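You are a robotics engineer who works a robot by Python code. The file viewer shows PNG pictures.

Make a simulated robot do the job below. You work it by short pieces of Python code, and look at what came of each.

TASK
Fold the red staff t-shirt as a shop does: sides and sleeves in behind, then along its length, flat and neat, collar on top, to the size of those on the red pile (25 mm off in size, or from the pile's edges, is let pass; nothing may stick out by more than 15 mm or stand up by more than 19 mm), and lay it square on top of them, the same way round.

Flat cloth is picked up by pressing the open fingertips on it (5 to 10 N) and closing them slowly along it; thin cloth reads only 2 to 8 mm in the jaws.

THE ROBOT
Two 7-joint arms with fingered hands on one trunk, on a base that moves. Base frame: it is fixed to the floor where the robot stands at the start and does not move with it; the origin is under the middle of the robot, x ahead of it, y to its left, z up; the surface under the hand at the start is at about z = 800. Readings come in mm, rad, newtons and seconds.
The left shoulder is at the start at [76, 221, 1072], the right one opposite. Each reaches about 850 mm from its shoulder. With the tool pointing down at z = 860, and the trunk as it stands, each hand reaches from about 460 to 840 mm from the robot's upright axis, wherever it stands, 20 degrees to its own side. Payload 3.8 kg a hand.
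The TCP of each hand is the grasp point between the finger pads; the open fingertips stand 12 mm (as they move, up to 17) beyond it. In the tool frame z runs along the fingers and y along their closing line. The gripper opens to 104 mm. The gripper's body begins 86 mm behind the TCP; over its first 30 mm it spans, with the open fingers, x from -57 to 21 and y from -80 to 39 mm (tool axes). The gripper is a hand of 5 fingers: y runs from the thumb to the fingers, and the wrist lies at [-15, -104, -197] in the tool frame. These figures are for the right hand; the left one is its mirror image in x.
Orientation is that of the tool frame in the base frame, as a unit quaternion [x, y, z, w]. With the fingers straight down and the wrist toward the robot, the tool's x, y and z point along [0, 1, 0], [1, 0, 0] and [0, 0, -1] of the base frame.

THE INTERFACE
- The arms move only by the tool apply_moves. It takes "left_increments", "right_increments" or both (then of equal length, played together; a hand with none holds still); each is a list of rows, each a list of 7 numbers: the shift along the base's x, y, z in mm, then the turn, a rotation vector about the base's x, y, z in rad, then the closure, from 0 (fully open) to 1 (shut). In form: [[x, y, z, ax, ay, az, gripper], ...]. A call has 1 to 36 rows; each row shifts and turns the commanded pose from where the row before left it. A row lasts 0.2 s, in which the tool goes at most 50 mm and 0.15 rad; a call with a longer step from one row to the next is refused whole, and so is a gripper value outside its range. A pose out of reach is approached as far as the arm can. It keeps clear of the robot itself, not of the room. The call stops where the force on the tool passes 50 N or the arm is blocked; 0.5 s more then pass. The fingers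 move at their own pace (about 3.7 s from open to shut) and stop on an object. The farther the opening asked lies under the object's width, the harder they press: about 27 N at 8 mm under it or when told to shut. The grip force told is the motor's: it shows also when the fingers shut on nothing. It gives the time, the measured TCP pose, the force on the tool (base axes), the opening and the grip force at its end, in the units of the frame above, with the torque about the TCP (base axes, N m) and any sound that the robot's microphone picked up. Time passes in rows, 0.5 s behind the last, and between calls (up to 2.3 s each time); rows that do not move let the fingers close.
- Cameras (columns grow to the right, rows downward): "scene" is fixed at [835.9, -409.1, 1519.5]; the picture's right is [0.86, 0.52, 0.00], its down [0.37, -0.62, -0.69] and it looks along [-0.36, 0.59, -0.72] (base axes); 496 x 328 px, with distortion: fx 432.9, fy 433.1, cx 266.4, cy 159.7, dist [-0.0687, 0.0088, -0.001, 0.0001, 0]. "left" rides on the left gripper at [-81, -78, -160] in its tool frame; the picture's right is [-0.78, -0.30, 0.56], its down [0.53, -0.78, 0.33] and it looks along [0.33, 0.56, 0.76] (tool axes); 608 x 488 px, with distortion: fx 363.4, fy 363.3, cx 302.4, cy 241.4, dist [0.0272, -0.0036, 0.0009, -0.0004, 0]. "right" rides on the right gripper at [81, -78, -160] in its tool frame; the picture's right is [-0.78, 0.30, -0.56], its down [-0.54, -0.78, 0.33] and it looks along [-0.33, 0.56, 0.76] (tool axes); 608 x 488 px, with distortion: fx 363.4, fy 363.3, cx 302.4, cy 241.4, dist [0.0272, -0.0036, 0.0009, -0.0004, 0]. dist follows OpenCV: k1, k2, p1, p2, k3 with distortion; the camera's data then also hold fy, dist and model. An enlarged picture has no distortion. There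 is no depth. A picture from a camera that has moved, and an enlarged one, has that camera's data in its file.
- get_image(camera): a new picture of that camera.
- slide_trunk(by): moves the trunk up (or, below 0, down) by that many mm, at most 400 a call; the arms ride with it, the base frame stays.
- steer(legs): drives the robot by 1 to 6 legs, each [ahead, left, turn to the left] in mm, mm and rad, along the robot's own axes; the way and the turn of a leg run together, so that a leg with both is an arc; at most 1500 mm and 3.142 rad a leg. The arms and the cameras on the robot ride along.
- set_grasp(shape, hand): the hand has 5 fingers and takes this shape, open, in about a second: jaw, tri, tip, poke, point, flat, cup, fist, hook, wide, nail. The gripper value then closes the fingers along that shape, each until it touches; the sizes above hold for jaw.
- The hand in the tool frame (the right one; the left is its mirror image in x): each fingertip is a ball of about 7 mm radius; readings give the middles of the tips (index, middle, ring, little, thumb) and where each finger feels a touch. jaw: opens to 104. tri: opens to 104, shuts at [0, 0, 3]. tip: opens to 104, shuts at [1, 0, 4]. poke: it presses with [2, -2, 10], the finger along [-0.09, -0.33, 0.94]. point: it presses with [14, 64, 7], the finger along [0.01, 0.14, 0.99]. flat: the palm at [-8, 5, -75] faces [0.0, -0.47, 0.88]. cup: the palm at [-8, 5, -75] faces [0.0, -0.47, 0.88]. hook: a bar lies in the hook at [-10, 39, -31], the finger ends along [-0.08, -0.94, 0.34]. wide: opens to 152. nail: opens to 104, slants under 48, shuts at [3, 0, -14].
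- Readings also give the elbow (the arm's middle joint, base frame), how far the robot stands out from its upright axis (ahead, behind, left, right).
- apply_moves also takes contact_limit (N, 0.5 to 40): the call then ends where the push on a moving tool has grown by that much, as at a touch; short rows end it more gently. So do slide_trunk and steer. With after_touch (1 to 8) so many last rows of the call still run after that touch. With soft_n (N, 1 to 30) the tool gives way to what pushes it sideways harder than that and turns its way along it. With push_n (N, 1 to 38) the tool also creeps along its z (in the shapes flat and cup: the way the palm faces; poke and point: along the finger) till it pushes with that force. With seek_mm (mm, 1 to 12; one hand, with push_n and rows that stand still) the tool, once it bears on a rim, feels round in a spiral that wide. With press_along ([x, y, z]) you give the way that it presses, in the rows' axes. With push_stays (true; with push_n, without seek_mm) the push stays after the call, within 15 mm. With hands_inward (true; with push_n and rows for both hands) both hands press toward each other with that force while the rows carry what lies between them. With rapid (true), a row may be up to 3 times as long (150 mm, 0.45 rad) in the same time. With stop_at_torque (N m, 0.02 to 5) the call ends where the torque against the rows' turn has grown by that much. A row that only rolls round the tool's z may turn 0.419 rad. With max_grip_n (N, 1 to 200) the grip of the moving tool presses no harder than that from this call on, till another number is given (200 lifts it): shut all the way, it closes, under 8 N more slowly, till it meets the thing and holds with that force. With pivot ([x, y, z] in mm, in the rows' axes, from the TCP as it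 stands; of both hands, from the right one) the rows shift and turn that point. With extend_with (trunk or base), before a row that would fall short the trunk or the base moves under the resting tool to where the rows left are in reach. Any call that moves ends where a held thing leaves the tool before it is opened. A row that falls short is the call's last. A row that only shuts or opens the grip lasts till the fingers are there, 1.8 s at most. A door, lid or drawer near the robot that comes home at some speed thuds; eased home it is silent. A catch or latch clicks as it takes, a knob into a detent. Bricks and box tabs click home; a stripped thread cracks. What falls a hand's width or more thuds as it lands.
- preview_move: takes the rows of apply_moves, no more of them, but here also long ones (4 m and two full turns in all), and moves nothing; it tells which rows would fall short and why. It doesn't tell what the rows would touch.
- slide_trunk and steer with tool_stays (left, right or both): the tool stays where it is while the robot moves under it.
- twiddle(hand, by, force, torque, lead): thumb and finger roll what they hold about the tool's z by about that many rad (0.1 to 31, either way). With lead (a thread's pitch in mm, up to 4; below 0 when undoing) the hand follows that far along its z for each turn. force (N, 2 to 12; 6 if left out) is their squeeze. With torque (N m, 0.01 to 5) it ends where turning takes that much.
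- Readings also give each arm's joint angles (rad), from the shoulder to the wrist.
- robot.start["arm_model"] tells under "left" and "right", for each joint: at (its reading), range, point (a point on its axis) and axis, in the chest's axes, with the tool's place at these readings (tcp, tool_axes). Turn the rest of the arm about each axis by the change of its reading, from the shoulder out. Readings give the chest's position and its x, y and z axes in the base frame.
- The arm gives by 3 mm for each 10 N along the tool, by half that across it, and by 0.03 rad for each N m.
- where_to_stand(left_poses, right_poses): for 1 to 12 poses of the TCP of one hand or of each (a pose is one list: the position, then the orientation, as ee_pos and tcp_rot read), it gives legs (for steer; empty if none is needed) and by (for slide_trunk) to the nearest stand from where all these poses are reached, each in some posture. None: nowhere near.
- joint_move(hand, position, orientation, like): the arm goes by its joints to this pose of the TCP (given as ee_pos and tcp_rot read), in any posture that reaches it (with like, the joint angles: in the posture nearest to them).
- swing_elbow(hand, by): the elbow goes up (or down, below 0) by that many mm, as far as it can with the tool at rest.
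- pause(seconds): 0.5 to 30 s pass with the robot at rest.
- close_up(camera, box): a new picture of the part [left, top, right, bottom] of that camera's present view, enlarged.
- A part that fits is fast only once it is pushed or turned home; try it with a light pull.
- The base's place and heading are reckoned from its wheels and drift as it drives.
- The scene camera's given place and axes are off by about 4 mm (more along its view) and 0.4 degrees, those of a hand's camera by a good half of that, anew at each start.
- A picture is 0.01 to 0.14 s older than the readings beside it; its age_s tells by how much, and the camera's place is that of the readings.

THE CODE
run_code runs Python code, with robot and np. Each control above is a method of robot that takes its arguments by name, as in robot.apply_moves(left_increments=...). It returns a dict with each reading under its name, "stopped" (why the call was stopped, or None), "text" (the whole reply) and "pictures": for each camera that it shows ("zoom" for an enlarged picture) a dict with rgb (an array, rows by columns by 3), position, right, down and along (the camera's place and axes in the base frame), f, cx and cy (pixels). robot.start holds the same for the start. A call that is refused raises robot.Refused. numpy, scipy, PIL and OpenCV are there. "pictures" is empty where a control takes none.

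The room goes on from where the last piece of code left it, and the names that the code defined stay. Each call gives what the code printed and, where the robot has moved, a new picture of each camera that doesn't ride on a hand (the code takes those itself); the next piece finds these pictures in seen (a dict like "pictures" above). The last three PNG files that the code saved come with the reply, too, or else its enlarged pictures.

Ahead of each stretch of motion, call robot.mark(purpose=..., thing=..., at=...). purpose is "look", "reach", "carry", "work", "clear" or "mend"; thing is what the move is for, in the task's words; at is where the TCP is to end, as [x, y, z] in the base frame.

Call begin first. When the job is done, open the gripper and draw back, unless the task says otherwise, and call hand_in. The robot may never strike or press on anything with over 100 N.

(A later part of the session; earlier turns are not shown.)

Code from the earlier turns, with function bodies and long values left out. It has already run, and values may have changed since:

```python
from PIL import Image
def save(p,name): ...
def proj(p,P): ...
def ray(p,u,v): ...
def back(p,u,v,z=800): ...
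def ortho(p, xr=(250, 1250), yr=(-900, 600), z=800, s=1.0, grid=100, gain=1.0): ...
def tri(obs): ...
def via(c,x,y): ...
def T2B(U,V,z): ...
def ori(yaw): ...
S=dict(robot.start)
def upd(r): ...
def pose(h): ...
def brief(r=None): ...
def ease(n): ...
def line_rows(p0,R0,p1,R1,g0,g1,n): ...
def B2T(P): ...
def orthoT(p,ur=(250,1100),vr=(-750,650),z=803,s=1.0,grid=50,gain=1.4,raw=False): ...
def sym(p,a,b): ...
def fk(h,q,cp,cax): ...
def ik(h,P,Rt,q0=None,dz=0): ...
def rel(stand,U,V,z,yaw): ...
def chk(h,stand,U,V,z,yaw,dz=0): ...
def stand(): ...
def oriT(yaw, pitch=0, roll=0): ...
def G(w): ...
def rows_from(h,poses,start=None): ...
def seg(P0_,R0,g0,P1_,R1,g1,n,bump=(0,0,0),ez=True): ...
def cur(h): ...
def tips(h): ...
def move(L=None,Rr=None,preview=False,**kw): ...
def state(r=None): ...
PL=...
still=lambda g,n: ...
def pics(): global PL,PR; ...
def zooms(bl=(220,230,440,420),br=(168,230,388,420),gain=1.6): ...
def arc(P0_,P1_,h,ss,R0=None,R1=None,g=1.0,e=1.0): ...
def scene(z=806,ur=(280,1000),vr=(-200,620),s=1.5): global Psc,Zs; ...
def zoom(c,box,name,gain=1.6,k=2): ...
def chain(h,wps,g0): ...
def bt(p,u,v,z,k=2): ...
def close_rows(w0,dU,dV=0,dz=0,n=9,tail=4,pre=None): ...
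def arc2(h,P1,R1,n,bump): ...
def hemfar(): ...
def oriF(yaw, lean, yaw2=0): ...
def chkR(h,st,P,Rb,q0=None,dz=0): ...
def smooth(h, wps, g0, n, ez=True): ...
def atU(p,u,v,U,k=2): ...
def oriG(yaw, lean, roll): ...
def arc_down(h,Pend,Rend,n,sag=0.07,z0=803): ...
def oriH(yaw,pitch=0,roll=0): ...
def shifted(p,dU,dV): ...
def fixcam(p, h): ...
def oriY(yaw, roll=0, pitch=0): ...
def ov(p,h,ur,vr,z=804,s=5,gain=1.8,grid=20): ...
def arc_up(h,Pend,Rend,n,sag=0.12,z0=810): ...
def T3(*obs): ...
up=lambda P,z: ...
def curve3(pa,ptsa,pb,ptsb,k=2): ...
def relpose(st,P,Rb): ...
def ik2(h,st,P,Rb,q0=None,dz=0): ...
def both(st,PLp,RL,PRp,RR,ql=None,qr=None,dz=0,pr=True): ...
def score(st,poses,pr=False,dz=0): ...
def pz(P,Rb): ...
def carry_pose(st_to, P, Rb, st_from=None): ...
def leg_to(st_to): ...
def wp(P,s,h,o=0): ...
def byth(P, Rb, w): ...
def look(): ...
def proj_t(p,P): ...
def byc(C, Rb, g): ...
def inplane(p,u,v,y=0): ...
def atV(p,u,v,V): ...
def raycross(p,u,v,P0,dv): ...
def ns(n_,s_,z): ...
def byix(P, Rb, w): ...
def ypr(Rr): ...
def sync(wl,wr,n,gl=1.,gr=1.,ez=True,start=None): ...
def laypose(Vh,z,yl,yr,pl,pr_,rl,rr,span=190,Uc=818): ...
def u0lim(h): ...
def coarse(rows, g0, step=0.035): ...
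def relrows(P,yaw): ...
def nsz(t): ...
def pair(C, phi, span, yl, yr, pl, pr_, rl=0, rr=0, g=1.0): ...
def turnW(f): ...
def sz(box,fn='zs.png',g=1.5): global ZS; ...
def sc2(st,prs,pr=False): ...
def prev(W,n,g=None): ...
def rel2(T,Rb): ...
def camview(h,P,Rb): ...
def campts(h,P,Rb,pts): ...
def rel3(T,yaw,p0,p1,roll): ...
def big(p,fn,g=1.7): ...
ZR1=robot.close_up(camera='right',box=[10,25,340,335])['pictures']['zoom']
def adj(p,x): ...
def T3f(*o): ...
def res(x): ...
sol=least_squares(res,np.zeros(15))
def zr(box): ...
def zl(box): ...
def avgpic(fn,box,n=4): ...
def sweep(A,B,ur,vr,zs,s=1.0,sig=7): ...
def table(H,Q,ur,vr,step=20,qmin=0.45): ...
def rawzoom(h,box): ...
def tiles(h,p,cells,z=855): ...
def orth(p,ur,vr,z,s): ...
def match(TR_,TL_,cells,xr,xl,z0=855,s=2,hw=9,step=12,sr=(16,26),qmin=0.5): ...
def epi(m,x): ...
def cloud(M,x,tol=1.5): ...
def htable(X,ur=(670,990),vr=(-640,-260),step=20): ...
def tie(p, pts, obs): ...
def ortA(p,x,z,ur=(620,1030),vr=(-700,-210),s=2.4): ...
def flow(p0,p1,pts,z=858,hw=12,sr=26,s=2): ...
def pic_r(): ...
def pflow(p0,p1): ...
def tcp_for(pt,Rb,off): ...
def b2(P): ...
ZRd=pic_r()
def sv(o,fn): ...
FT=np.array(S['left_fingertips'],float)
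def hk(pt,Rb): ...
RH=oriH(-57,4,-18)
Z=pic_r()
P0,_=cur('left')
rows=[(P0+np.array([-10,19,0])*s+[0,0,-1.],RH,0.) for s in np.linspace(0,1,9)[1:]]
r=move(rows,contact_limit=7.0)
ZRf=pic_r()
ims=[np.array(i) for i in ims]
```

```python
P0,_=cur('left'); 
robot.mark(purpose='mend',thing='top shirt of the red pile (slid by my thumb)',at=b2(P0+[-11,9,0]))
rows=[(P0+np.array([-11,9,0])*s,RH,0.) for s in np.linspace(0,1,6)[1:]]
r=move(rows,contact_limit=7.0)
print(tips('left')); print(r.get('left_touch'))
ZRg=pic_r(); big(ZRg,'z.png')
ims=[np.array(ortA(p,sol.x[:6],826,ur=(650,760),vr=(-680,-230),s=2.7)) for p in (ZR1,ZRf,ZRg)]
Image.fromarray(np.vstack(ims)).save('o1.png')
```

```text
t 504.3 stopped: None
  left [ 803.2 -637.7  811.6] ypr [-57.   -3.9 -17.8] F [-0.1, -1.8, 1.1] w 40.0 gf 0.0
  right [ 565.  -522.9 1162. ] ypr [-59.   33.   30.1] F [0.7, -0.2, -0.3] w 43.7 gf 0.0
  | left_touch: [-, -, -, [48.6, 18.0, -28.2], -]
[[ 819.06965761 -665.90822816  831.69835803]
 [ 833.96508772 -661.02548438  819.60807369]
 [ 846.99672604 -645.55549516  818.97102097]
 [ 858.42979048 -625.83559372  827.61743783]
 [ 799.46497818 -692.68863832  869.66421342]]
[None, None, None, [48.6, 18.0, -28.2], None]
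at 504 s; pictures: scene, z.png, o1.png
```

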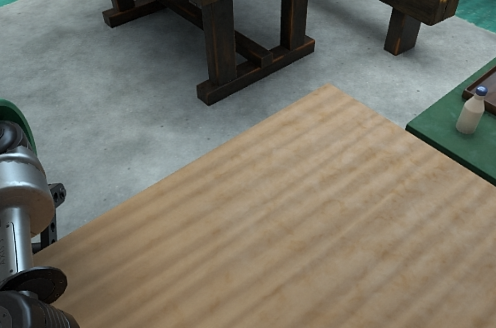

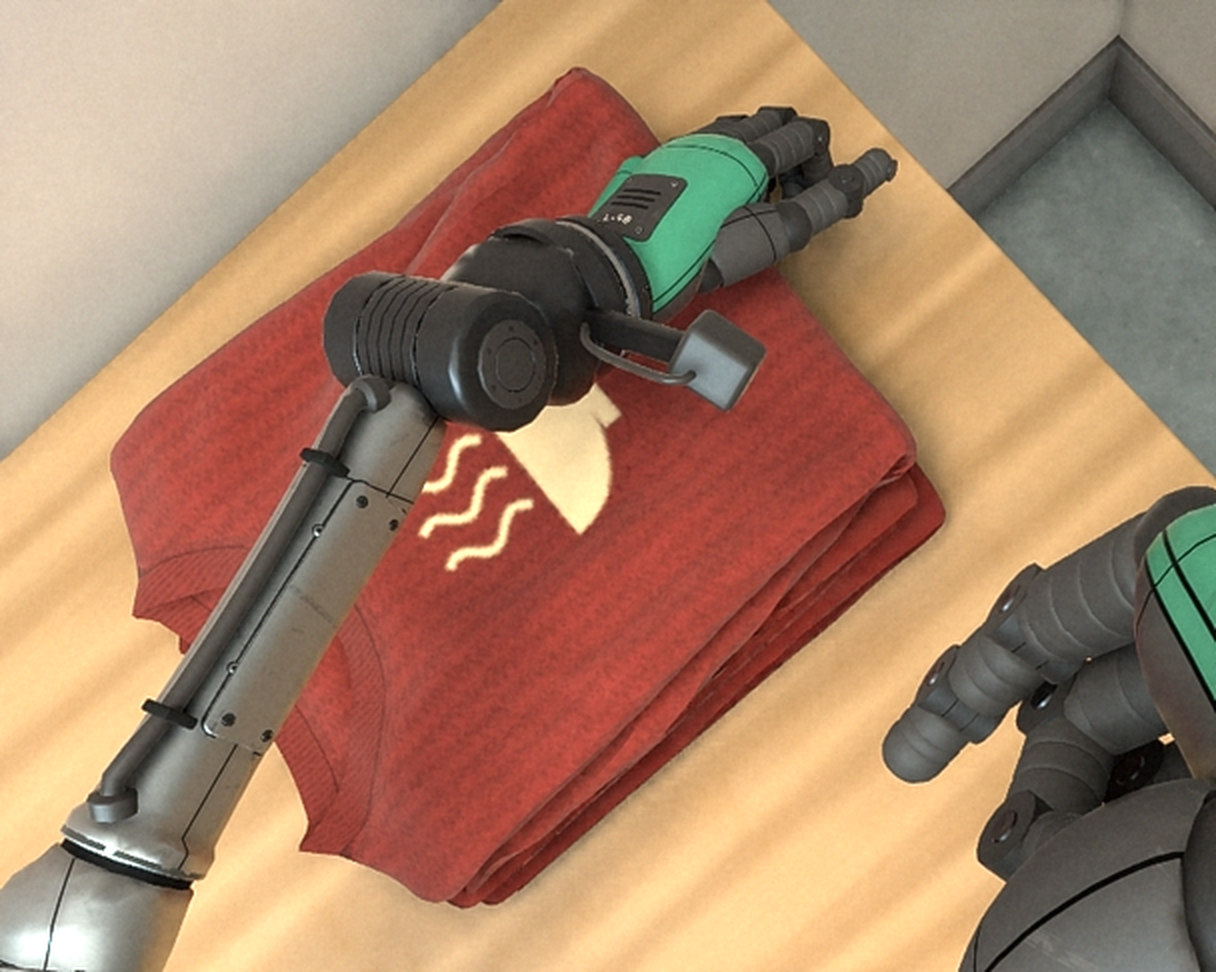

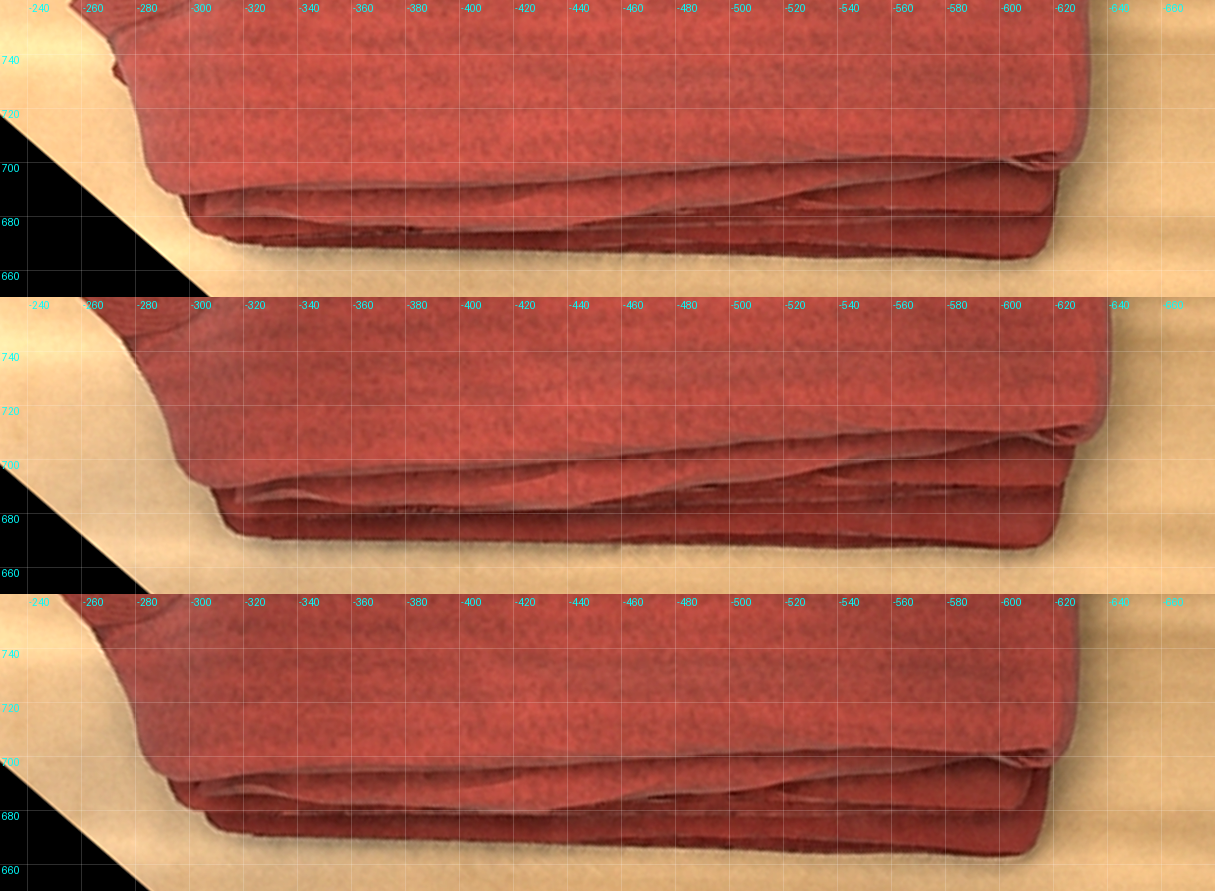

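```python
P0,_=cur('left')
RF=oriH(-72,26,0)
PALM=np.array([8,5,-75.])
def bypalm(pt,Rb): return np.array(pt,float)-B2T(Rb.apply(PALM))
PF=bypalm((905,-505,935),RF); print(PF)
robot.mark(purpose='clear',thing='top shirt of the red pile',at=b2(P0+[6,-24,70]))
rows=[(P0+[2,-6,0],RH,0.),(P0+[5,-16,1],RH,0.),(P0+[7,-24,8],RH,0.),(P0+[8,-27,26],RH,0.),(P0+[9,-27,50],RH,0.)]
rows+=smooth((rows[-1][0],RH),[(P0+[18,-15,85],oriH(-59,8,-14),0.),((880,-575,900),oriH(-68,20,-5),0.),(PF+[0,0,8],RF,0.)],0.,9,ez=False)
print(np.round([x[0] for x in rows]))
print(move(rows,preview=True))
for P,Rb,g in rows[4:]:
    print(np.round([ (P+B2T(Rb.apply(f)))[2] for f in FT]),end=' ')
```

```text
[ 906.16264476 -534.46679646  865.39859079]
[[ 805. -644.  812.]
 [ 808. -654.  813.]
 [ 810. -662.  820.]
 [ 811. -665.  838.]
 [ 812. -665.  862.]
 [ 816. -659.  887.]
 [ 823. -651.  897.]
 [ 833. -637.  898.]
 [ 847. -620.  899.]
 [ 861. -600.  900.]
 [ 875. -582.  900.]
 [ 887. -565.  898.]
 [ 897. -550.  888.]
 [ 906. -534.  873.]]
every row is in reach
[882. 870. 869. 875. 920.] [908. 897. 896. 903. 945.] [919. 909. 909. 917. 956.] [922. 913. 913. 921. 958.] [924. 916. 917. 924. 959.] [926. 918. 920. 927. 960.] [927. 921. 922. 930. 960.] [926. 920. 922. 930. 958.] [916. 911. 914. 921. 947.] [903. 899. 902. 909. 933.]
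at 504 s; pictures: scene
```

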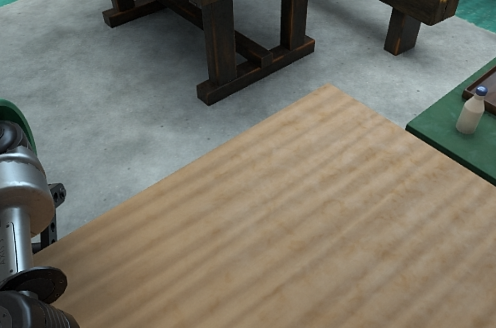

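```python
rows=[(P0+[2,-6,0],RH,0.),(P0+[5,-16,1],RH,0.),(P0+[7,-24,8],RH,0.),(P0+[8,-27,26],RH,0.),(P0+[9,-27,50],RH,0.)]
rows+=smooth((rows[-1][0],RH),[(P0+[18,-15,85],oriH(-59,8,-14),0.),((880,-575,903),oriH(-68,20,-5),0.),(PF+[0,0,24],RF,0.)],0.,9,ez=False)
r=move(rows)
robot.mark(purpose='work',thing='red staff t-shirt (pat the far edge flat)',at=b2(bypalm((905,-505,858),RF)))
r=upd(robot.set_grasp(shape='flat',hand='left')); print(S['left_fingertips']); print(np.round(tips('left'),1))
ZRh=pic_r(); big(ZRh,'z.png'); pics(); big(PL,'l.png')
```

```text
t 507.7 stopped: None
  left [ 906.  -533.7  888.9] ypr [-71.6 -26.1  -0.2] F [-0.7, 0.2, 0.3] w 40.0 gf 0.2
  right [ 564.8 -522.8 1162.2] ypr [-59.   33.   30.1] F [0.7, -0.5, -0.3] w 43.7 gf 0.0
[[-11.6, 90.7, -19.7], [11.0, 102.2, -14.4], [31.8, 95.3, -20.7], [54.4, 70.8, -31.8], [-42.4, 56.0, -46.3]]
[[ 918.  -606.2  946.8]
 [ 943.4 -611.2  947. ]
 [ 960.4 -596.1  949.5]
 [ 973.4 -563.5  948.5]
 [ 875.4 -575.1  955.5]]
at 509 s; pictures: scene, z.png, h.png, l.png
```

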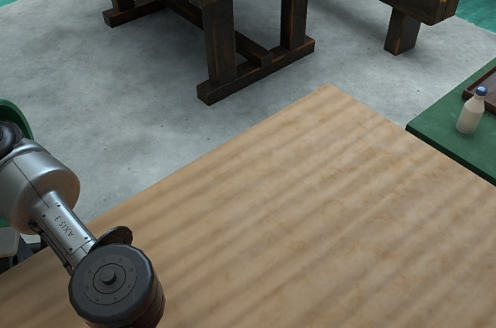

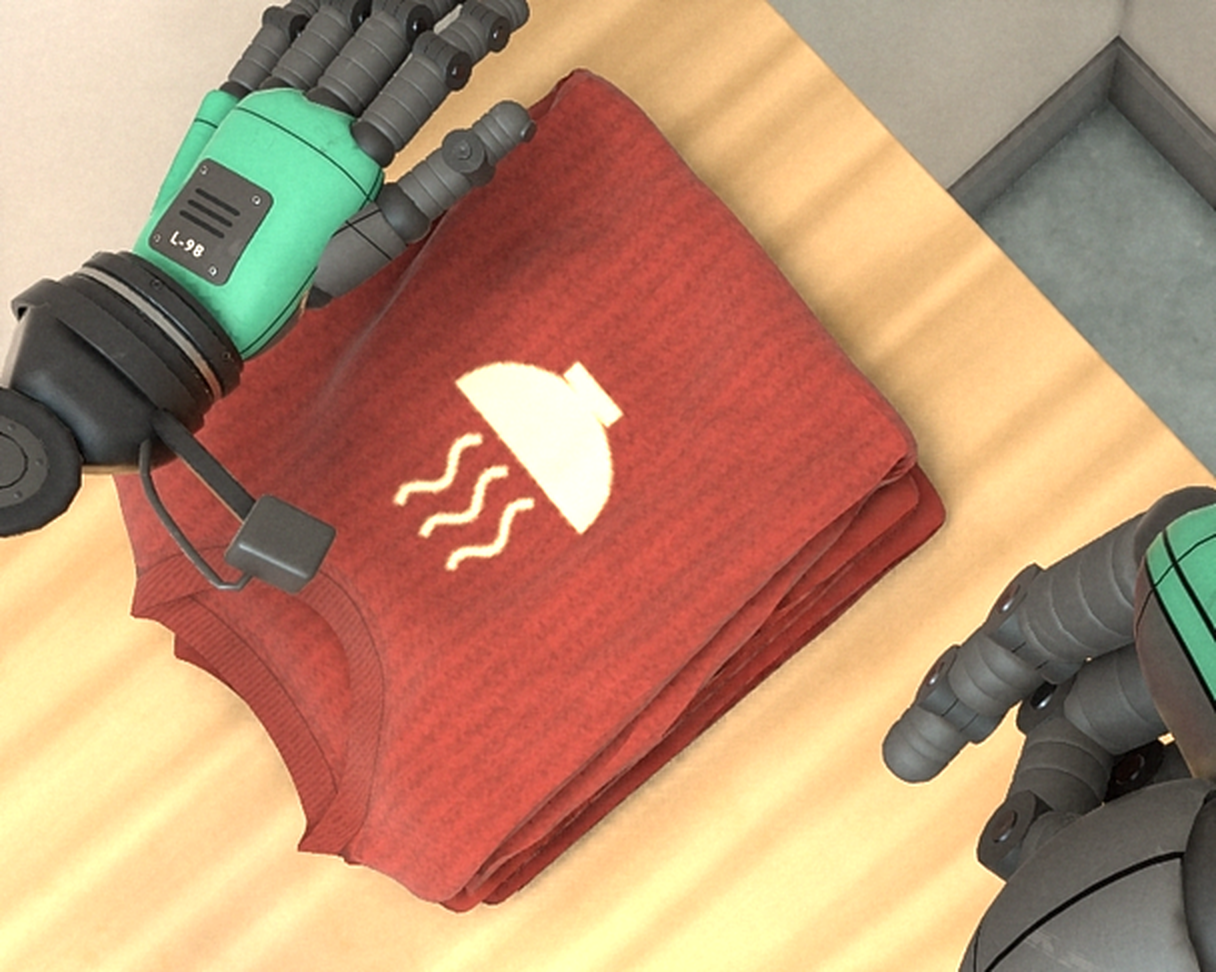

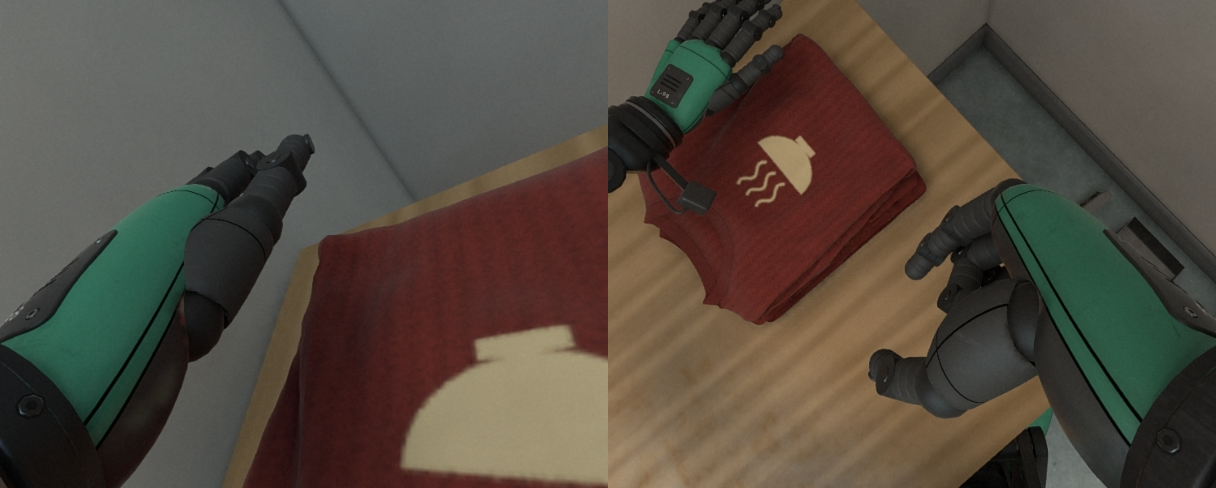

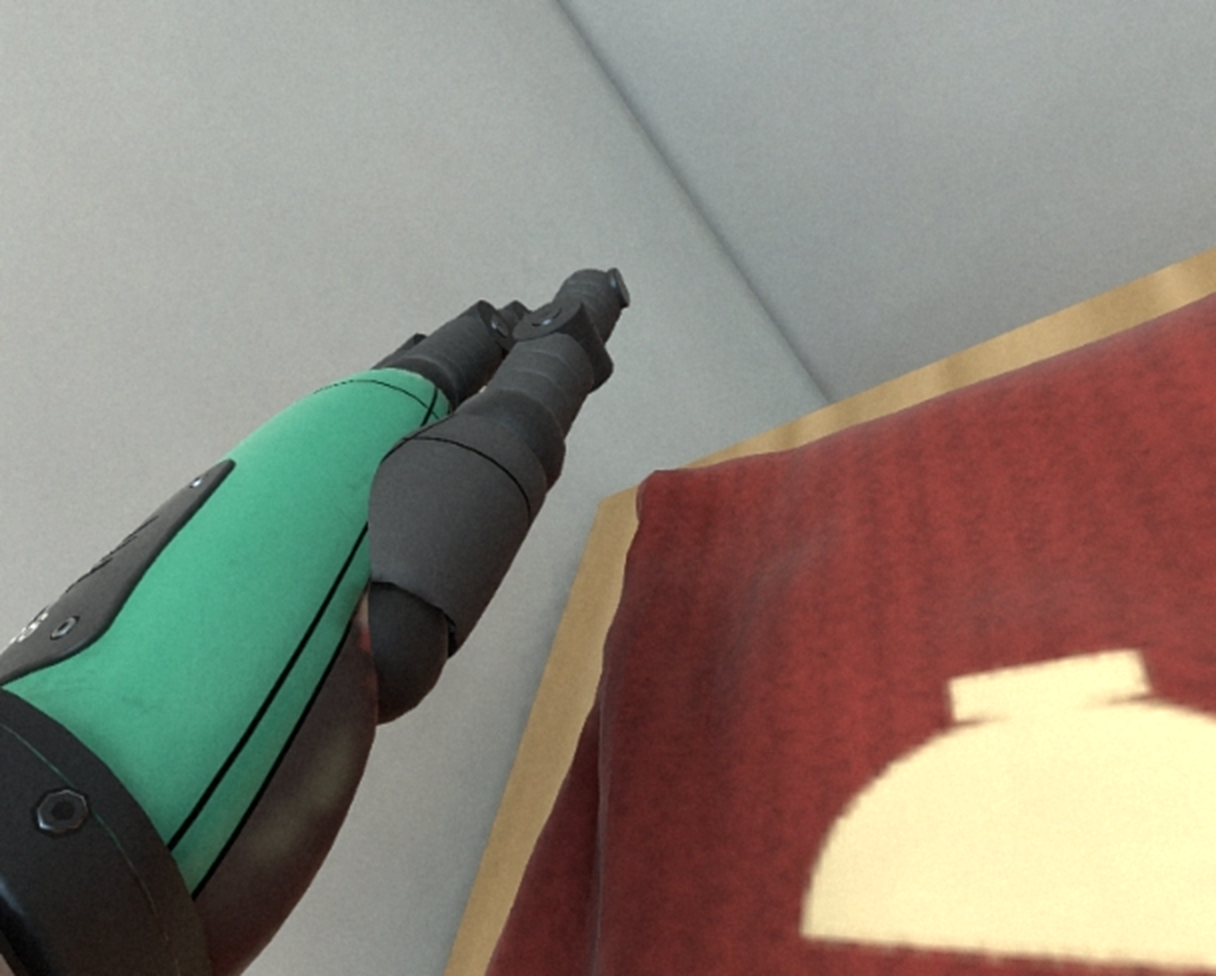

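```python
PLh=PL; FF=np.array(S['left_fingertips'],float)
RF=oriH(-79,28,0)
def bymid(pt,Rb): return np.array(pt,float)-B2T(Rb.apply(FF[1]))
PP=bymid((932,-617,853),RF)
print(np.round([PP+B2T(RF.apply(f)) for f in list(FF)+[PALM,[15,-104,-197],[-81,-78,-160]]]))
robot.mark(purpose='work',thing='red staff t-shirt (pat the far edge flat)',at=b2(PP))
rows=smooth('left',[(PP+[0,0,60],RF,0.),(PP+[0,0,38],RF,0.)],0.,5)
print(move(rows+[(PP,RF,0.)],preview=True))
r=move(rows)
r=move([(PP+[0,0,z],RF,0.) for z in (30,22,15,10,6,3,0,-3)],contact_limit=8.)
print(np.round(tips('left'),1), r.get('left_touch'))
Z=pic_r(); big(Z,'z.png'); pics(); big(PL,'l.png')
```

```text
[[ 907. -609.  852.]
 [ 932. -617.  853.]
 [ 951. -604.  855.]
 [ 968. -573.  854.]
 [ 869. -572.  859.]
 [ 907. -505.  861.]
 [ 885. -353.  917.]
 [ 798. -411.  897.]]
every row is in reach
t 510.3 stopped: None
  left [ 905.1 -537.   830.8] ypr [-79.3 -27.9   0. ] F [-0.5, 0.1, 0.5] w 0.0 gf 0.0
  right [ 564.9 -522.4 1162.4] ypr [-59.   33.   30.1] F [0.9, -0.2, -0.3] w 43.7 gf 0.1
t 512.7 stopped: None
  left [ 905.2 -537.2  789.3] ypr [-78.9 -27.9   0.1] F [-0.3, 0.3, 1.3] w 0.0 gf 0.0
  right [ 564.8 -522.5 1162.2] ypr [-59.   33.   30.1] F [0.7, -0.3, -0.3] w 43.7 gf 0.1
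[[ 907.1 -610.9  856.4]
 [ 931.6 -617.2  856.9]
 [ 950.8 -605.6  856.1]
 [ 968.4 -575.8  857.1]
 [ 869.7 -572.3  856.8]] None
at 513 s; pictures: scene, z.png, h.png, l.png
```

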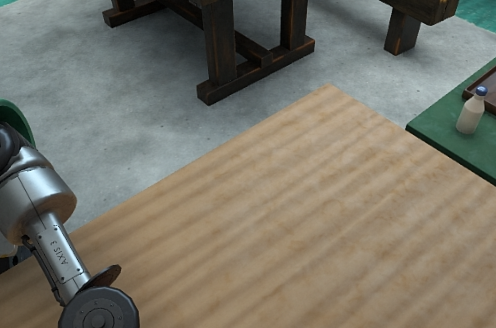

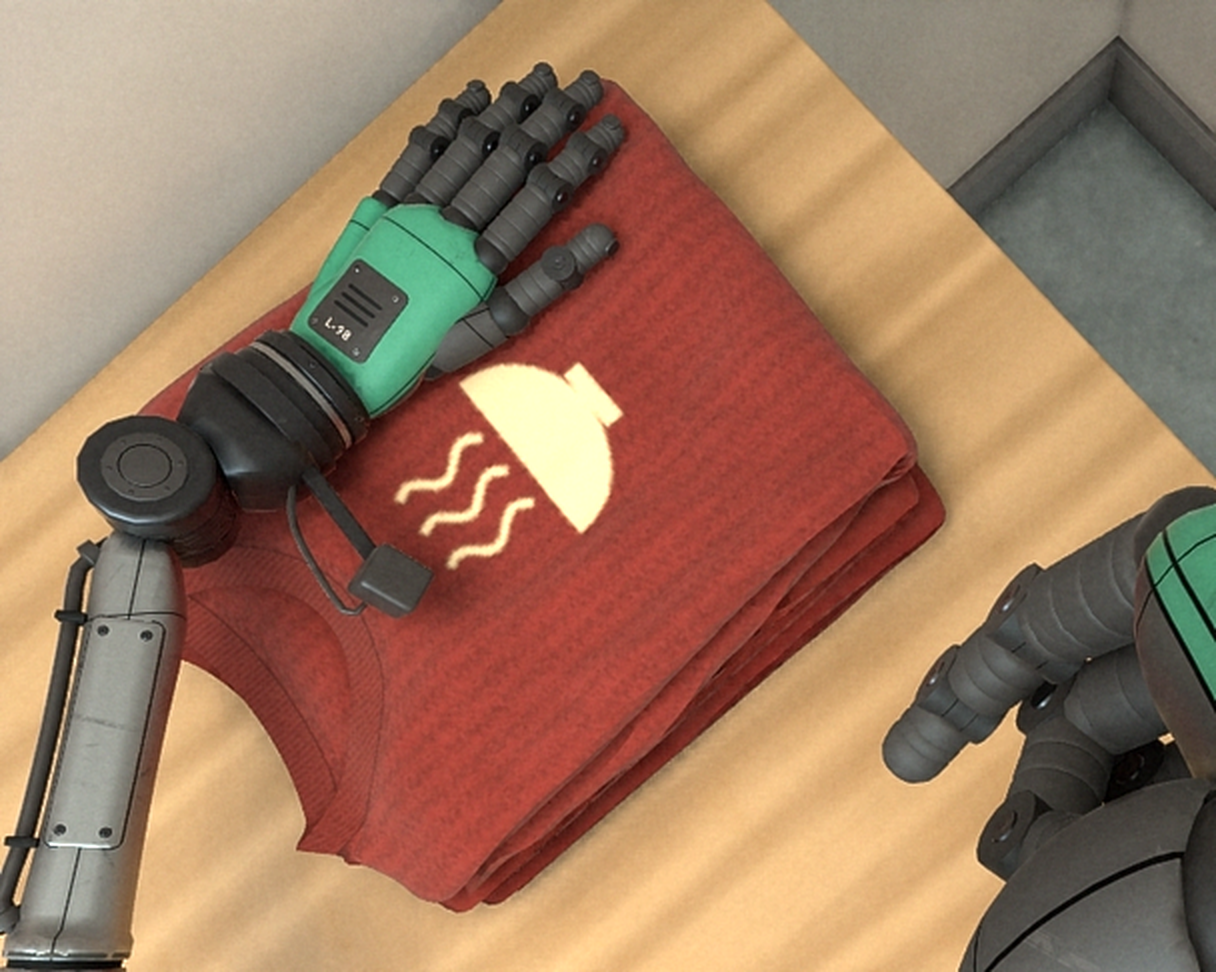

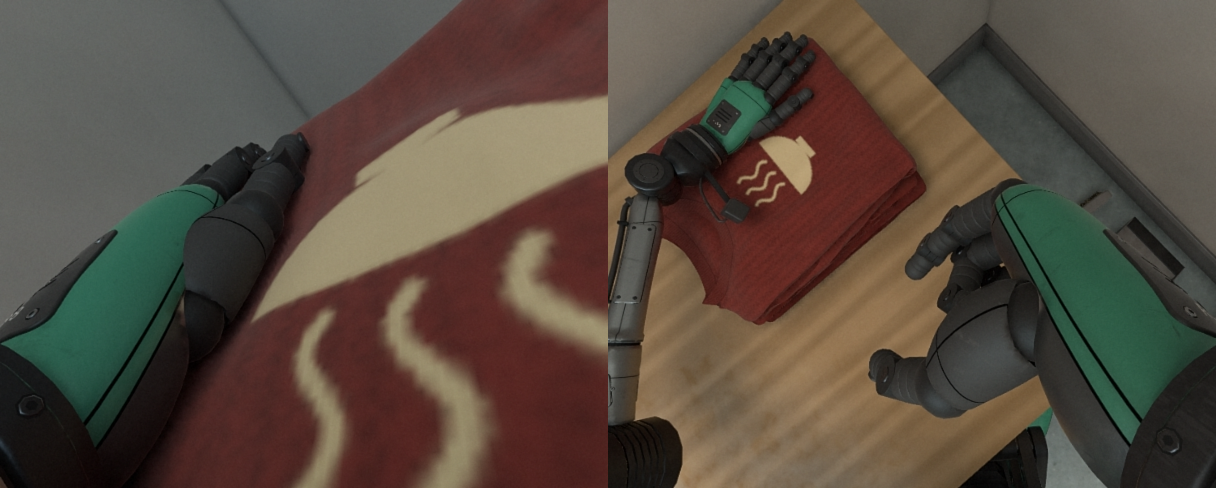

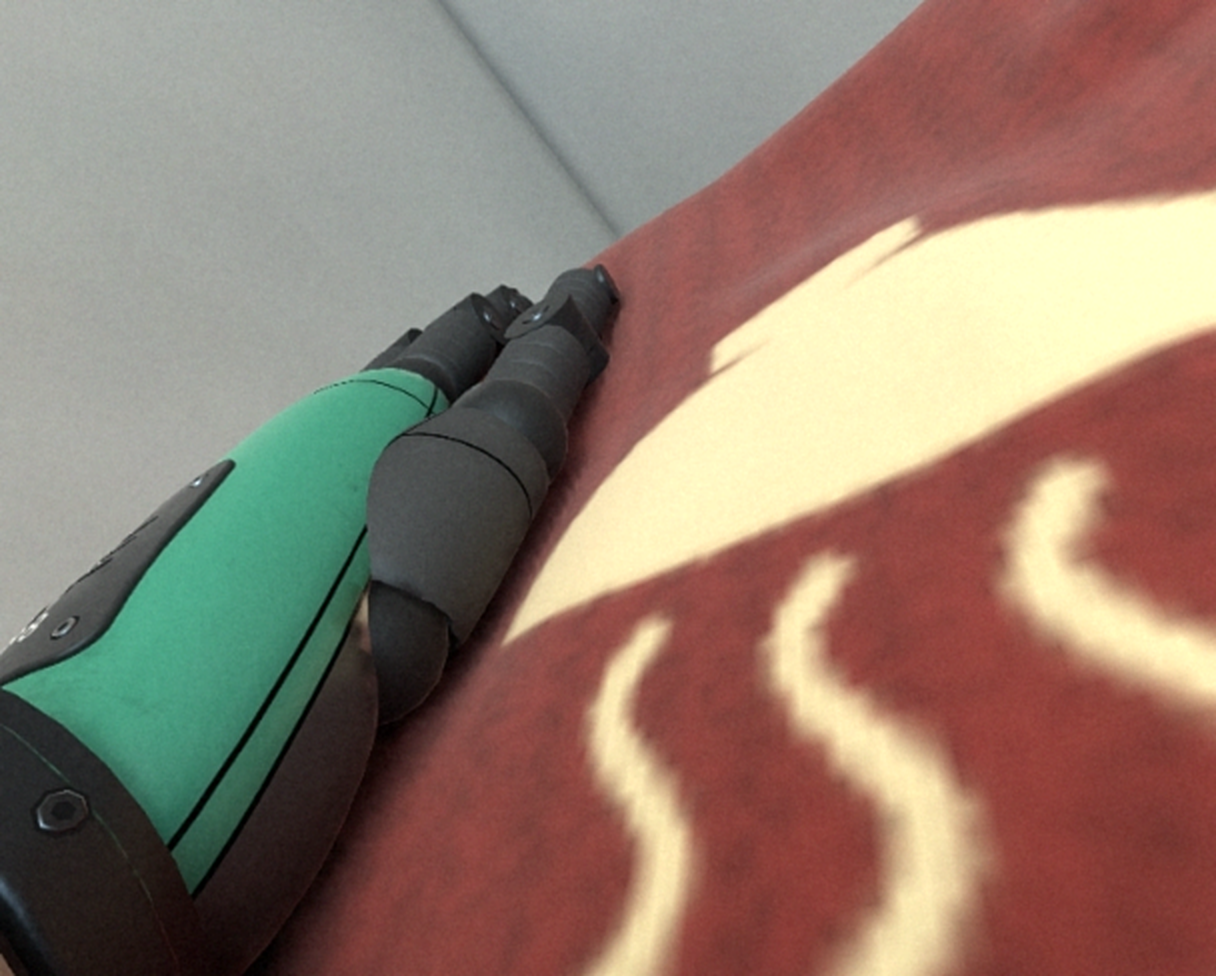

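```python
r=upd(robot.apply_moves(left_increments=[[0,0,0,0,0,0,0.]]*6,push_n=8)); state(r); print(np.round(tips('left'),1), r.get('left_touch'))
P1,_=cur('left')
robot.mark(purpose='clear',thing='red staff t-shirt',at=b2((880,-530,890)))
rows=[(P1+[0,0,z],RF,0.) for z in (4,11,22,38,58,78)]+[((903,-535,882),oriH(-77,27,0),0.),((902,-534,889),oriH(-75,26,0),0.)]
r=move(rows)
ZRi=pic_r(); big(ZRi,'z.png'); pics(); big(PL,'l.png'); PLi=PL
```

```text
t 514.6 stopped: None
  left [ 905.1 -537.4  781.9] ypr [-79.  -28.    0.1] F [-1.0, -0.5, 4.7] w 95.9 gf 0.1
  right [ 564.4 -522.5 1162.2] ypr [-59.   33.   30.1] F [0.8, -0.1, -0.5] w 43.7 gf 0.1
[[ 907.  -611.   849.2]
 [ 931.4 -617.3  849.7]
 [ 950.7 -605.8  848.8]
 [ 968.3 -576.1  849.7]
 [ 875.  -572.   850.4]] None
t 517.3 stopped: None
  left [ 902.1 -535.2  886.9] ypr [-75.  -26.3   0.1] F [-0.6, 0.2, 0.2] w 0.0 gf 0.0
  right [ 565.  -522.5 1162.2] ypr [-59.   33.   30.1] F [0.7, -0.1, -0.2] w 43.7 gf 0.1
at 517 s; pictures: scene, z.png, h.png, l.png
```

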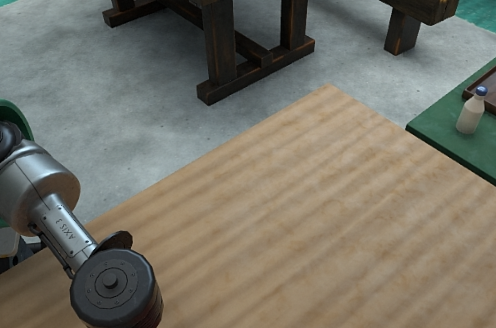

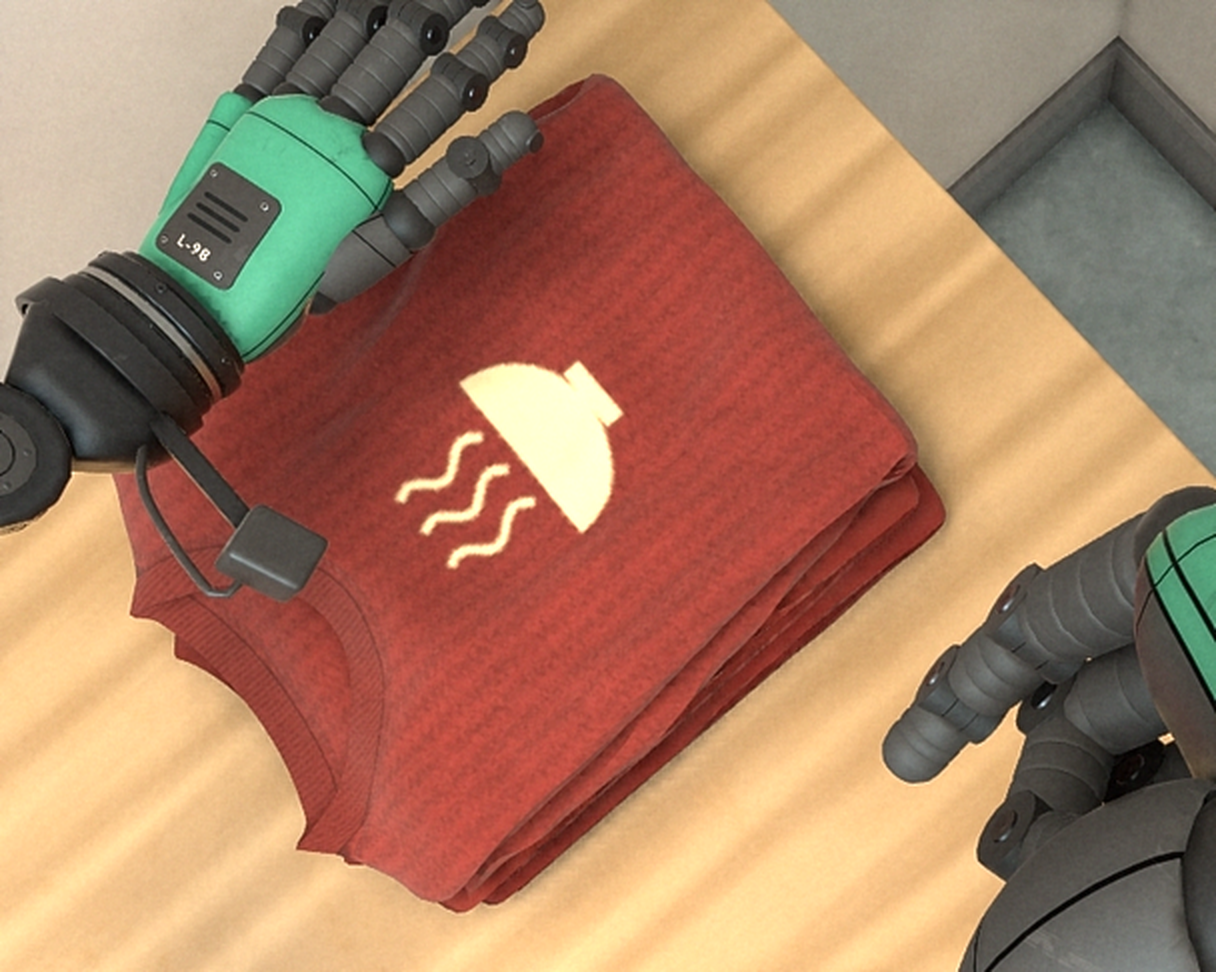

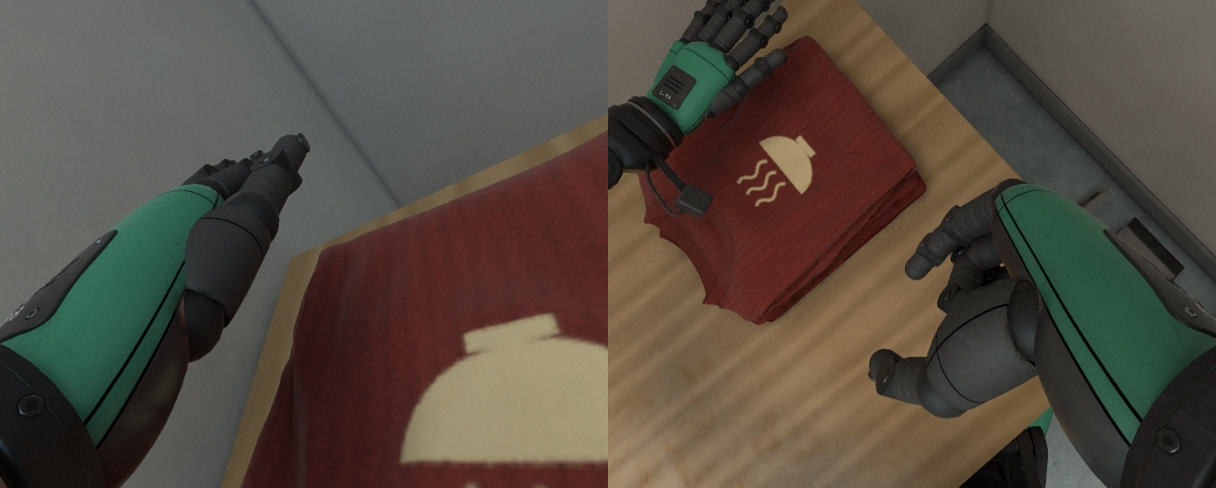

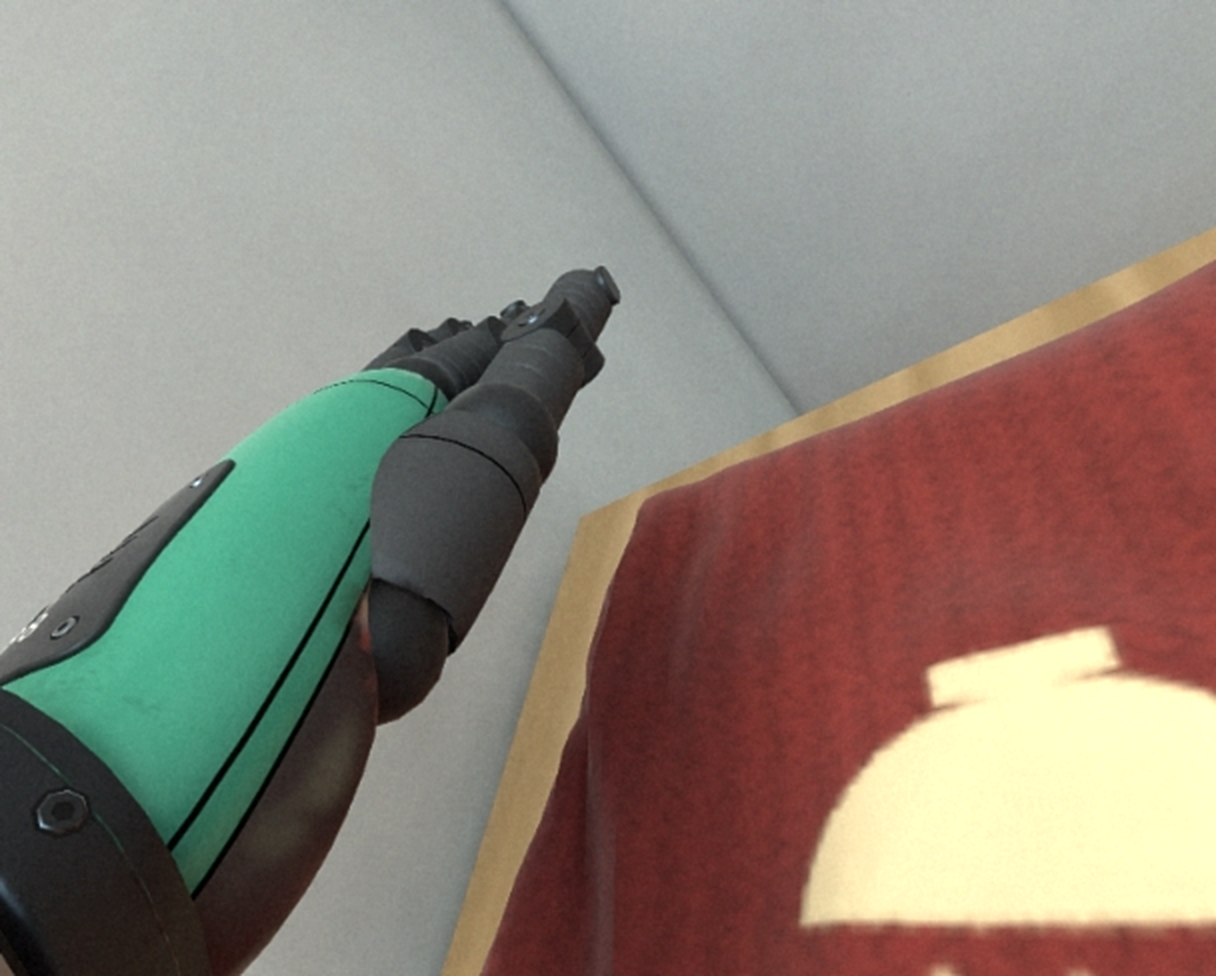

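```python
FF=np.array(S['left_fingertips'],float); print(FF)
RN=oriH(-87,28,0)
PN=bymid((712,-616,857),RN)
print(np.round([PN+B2T(RN.apply(f)) for f in list(FF)+[PALM,[15,-104,-197],[-81,-78,-160]]]))
robot.mark(purpose='work',thing='red staff t-shirt (pat the near edge flat)',at=b2(PN))
rows=smooth('left',[((800,-530,880),oriH(-82,27,0),0.),(PN+[10,0,62],RN,0.),(PN+[0,0,36],RN,0.)],0.,11)
print(move(rows+[(PN,RN,0.)],preview=True))
r=move(rows)
print(np.round(tips('left'),1))
ZRj=pic_r(); big(ZRj,'z.png'); pics(); big(PL,'l.png'); PLj=PL
sv(ortA(ZRj,sol.x[:6],860),'o2.png')
```

```text
[[-10.4  94.7 -21.4]
 [ 11.5 105.8 -17.6]
 [ 31.7  98.4 -23.4]
 [ 54.7  76.  -36.3]
 [-40.7  56.9 -47. ]]
[[ 690. -606.  855.]
 [ 712. -616.  857.]
 [ 732. -606.  859.]
 [ 753. -579.  860.]
 [ 657. -562.  860.]
 [ 702. -500.  860.]
 [ 701. -347.  917.]
 [ 608. -392.  896.]]
every row is in reach
t 520.1 stopped: None
  left [ 695.6 -531.5  828.3] ypr [-87.  -27.8  -0.2] F [-0.5, 0.4, 0.4] w 0.0 gf 0.1
  right [ 564.9 -522.5 1162.1] ypr [-59.   33.   30.1] F [0.7, -0.3, 0.0] w 43.7 gf 0.1
[[ 689.2 -605.7  891.4]
 [ 711.6 -616.2  893.2]
 [ 731.3 -605.9  894.8]
 [ 753.  -579.   895.7]
 [ 656.6 -562.   896.6]]
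at 520 s; pictures: scene, h.png, l.png, o2.png
```

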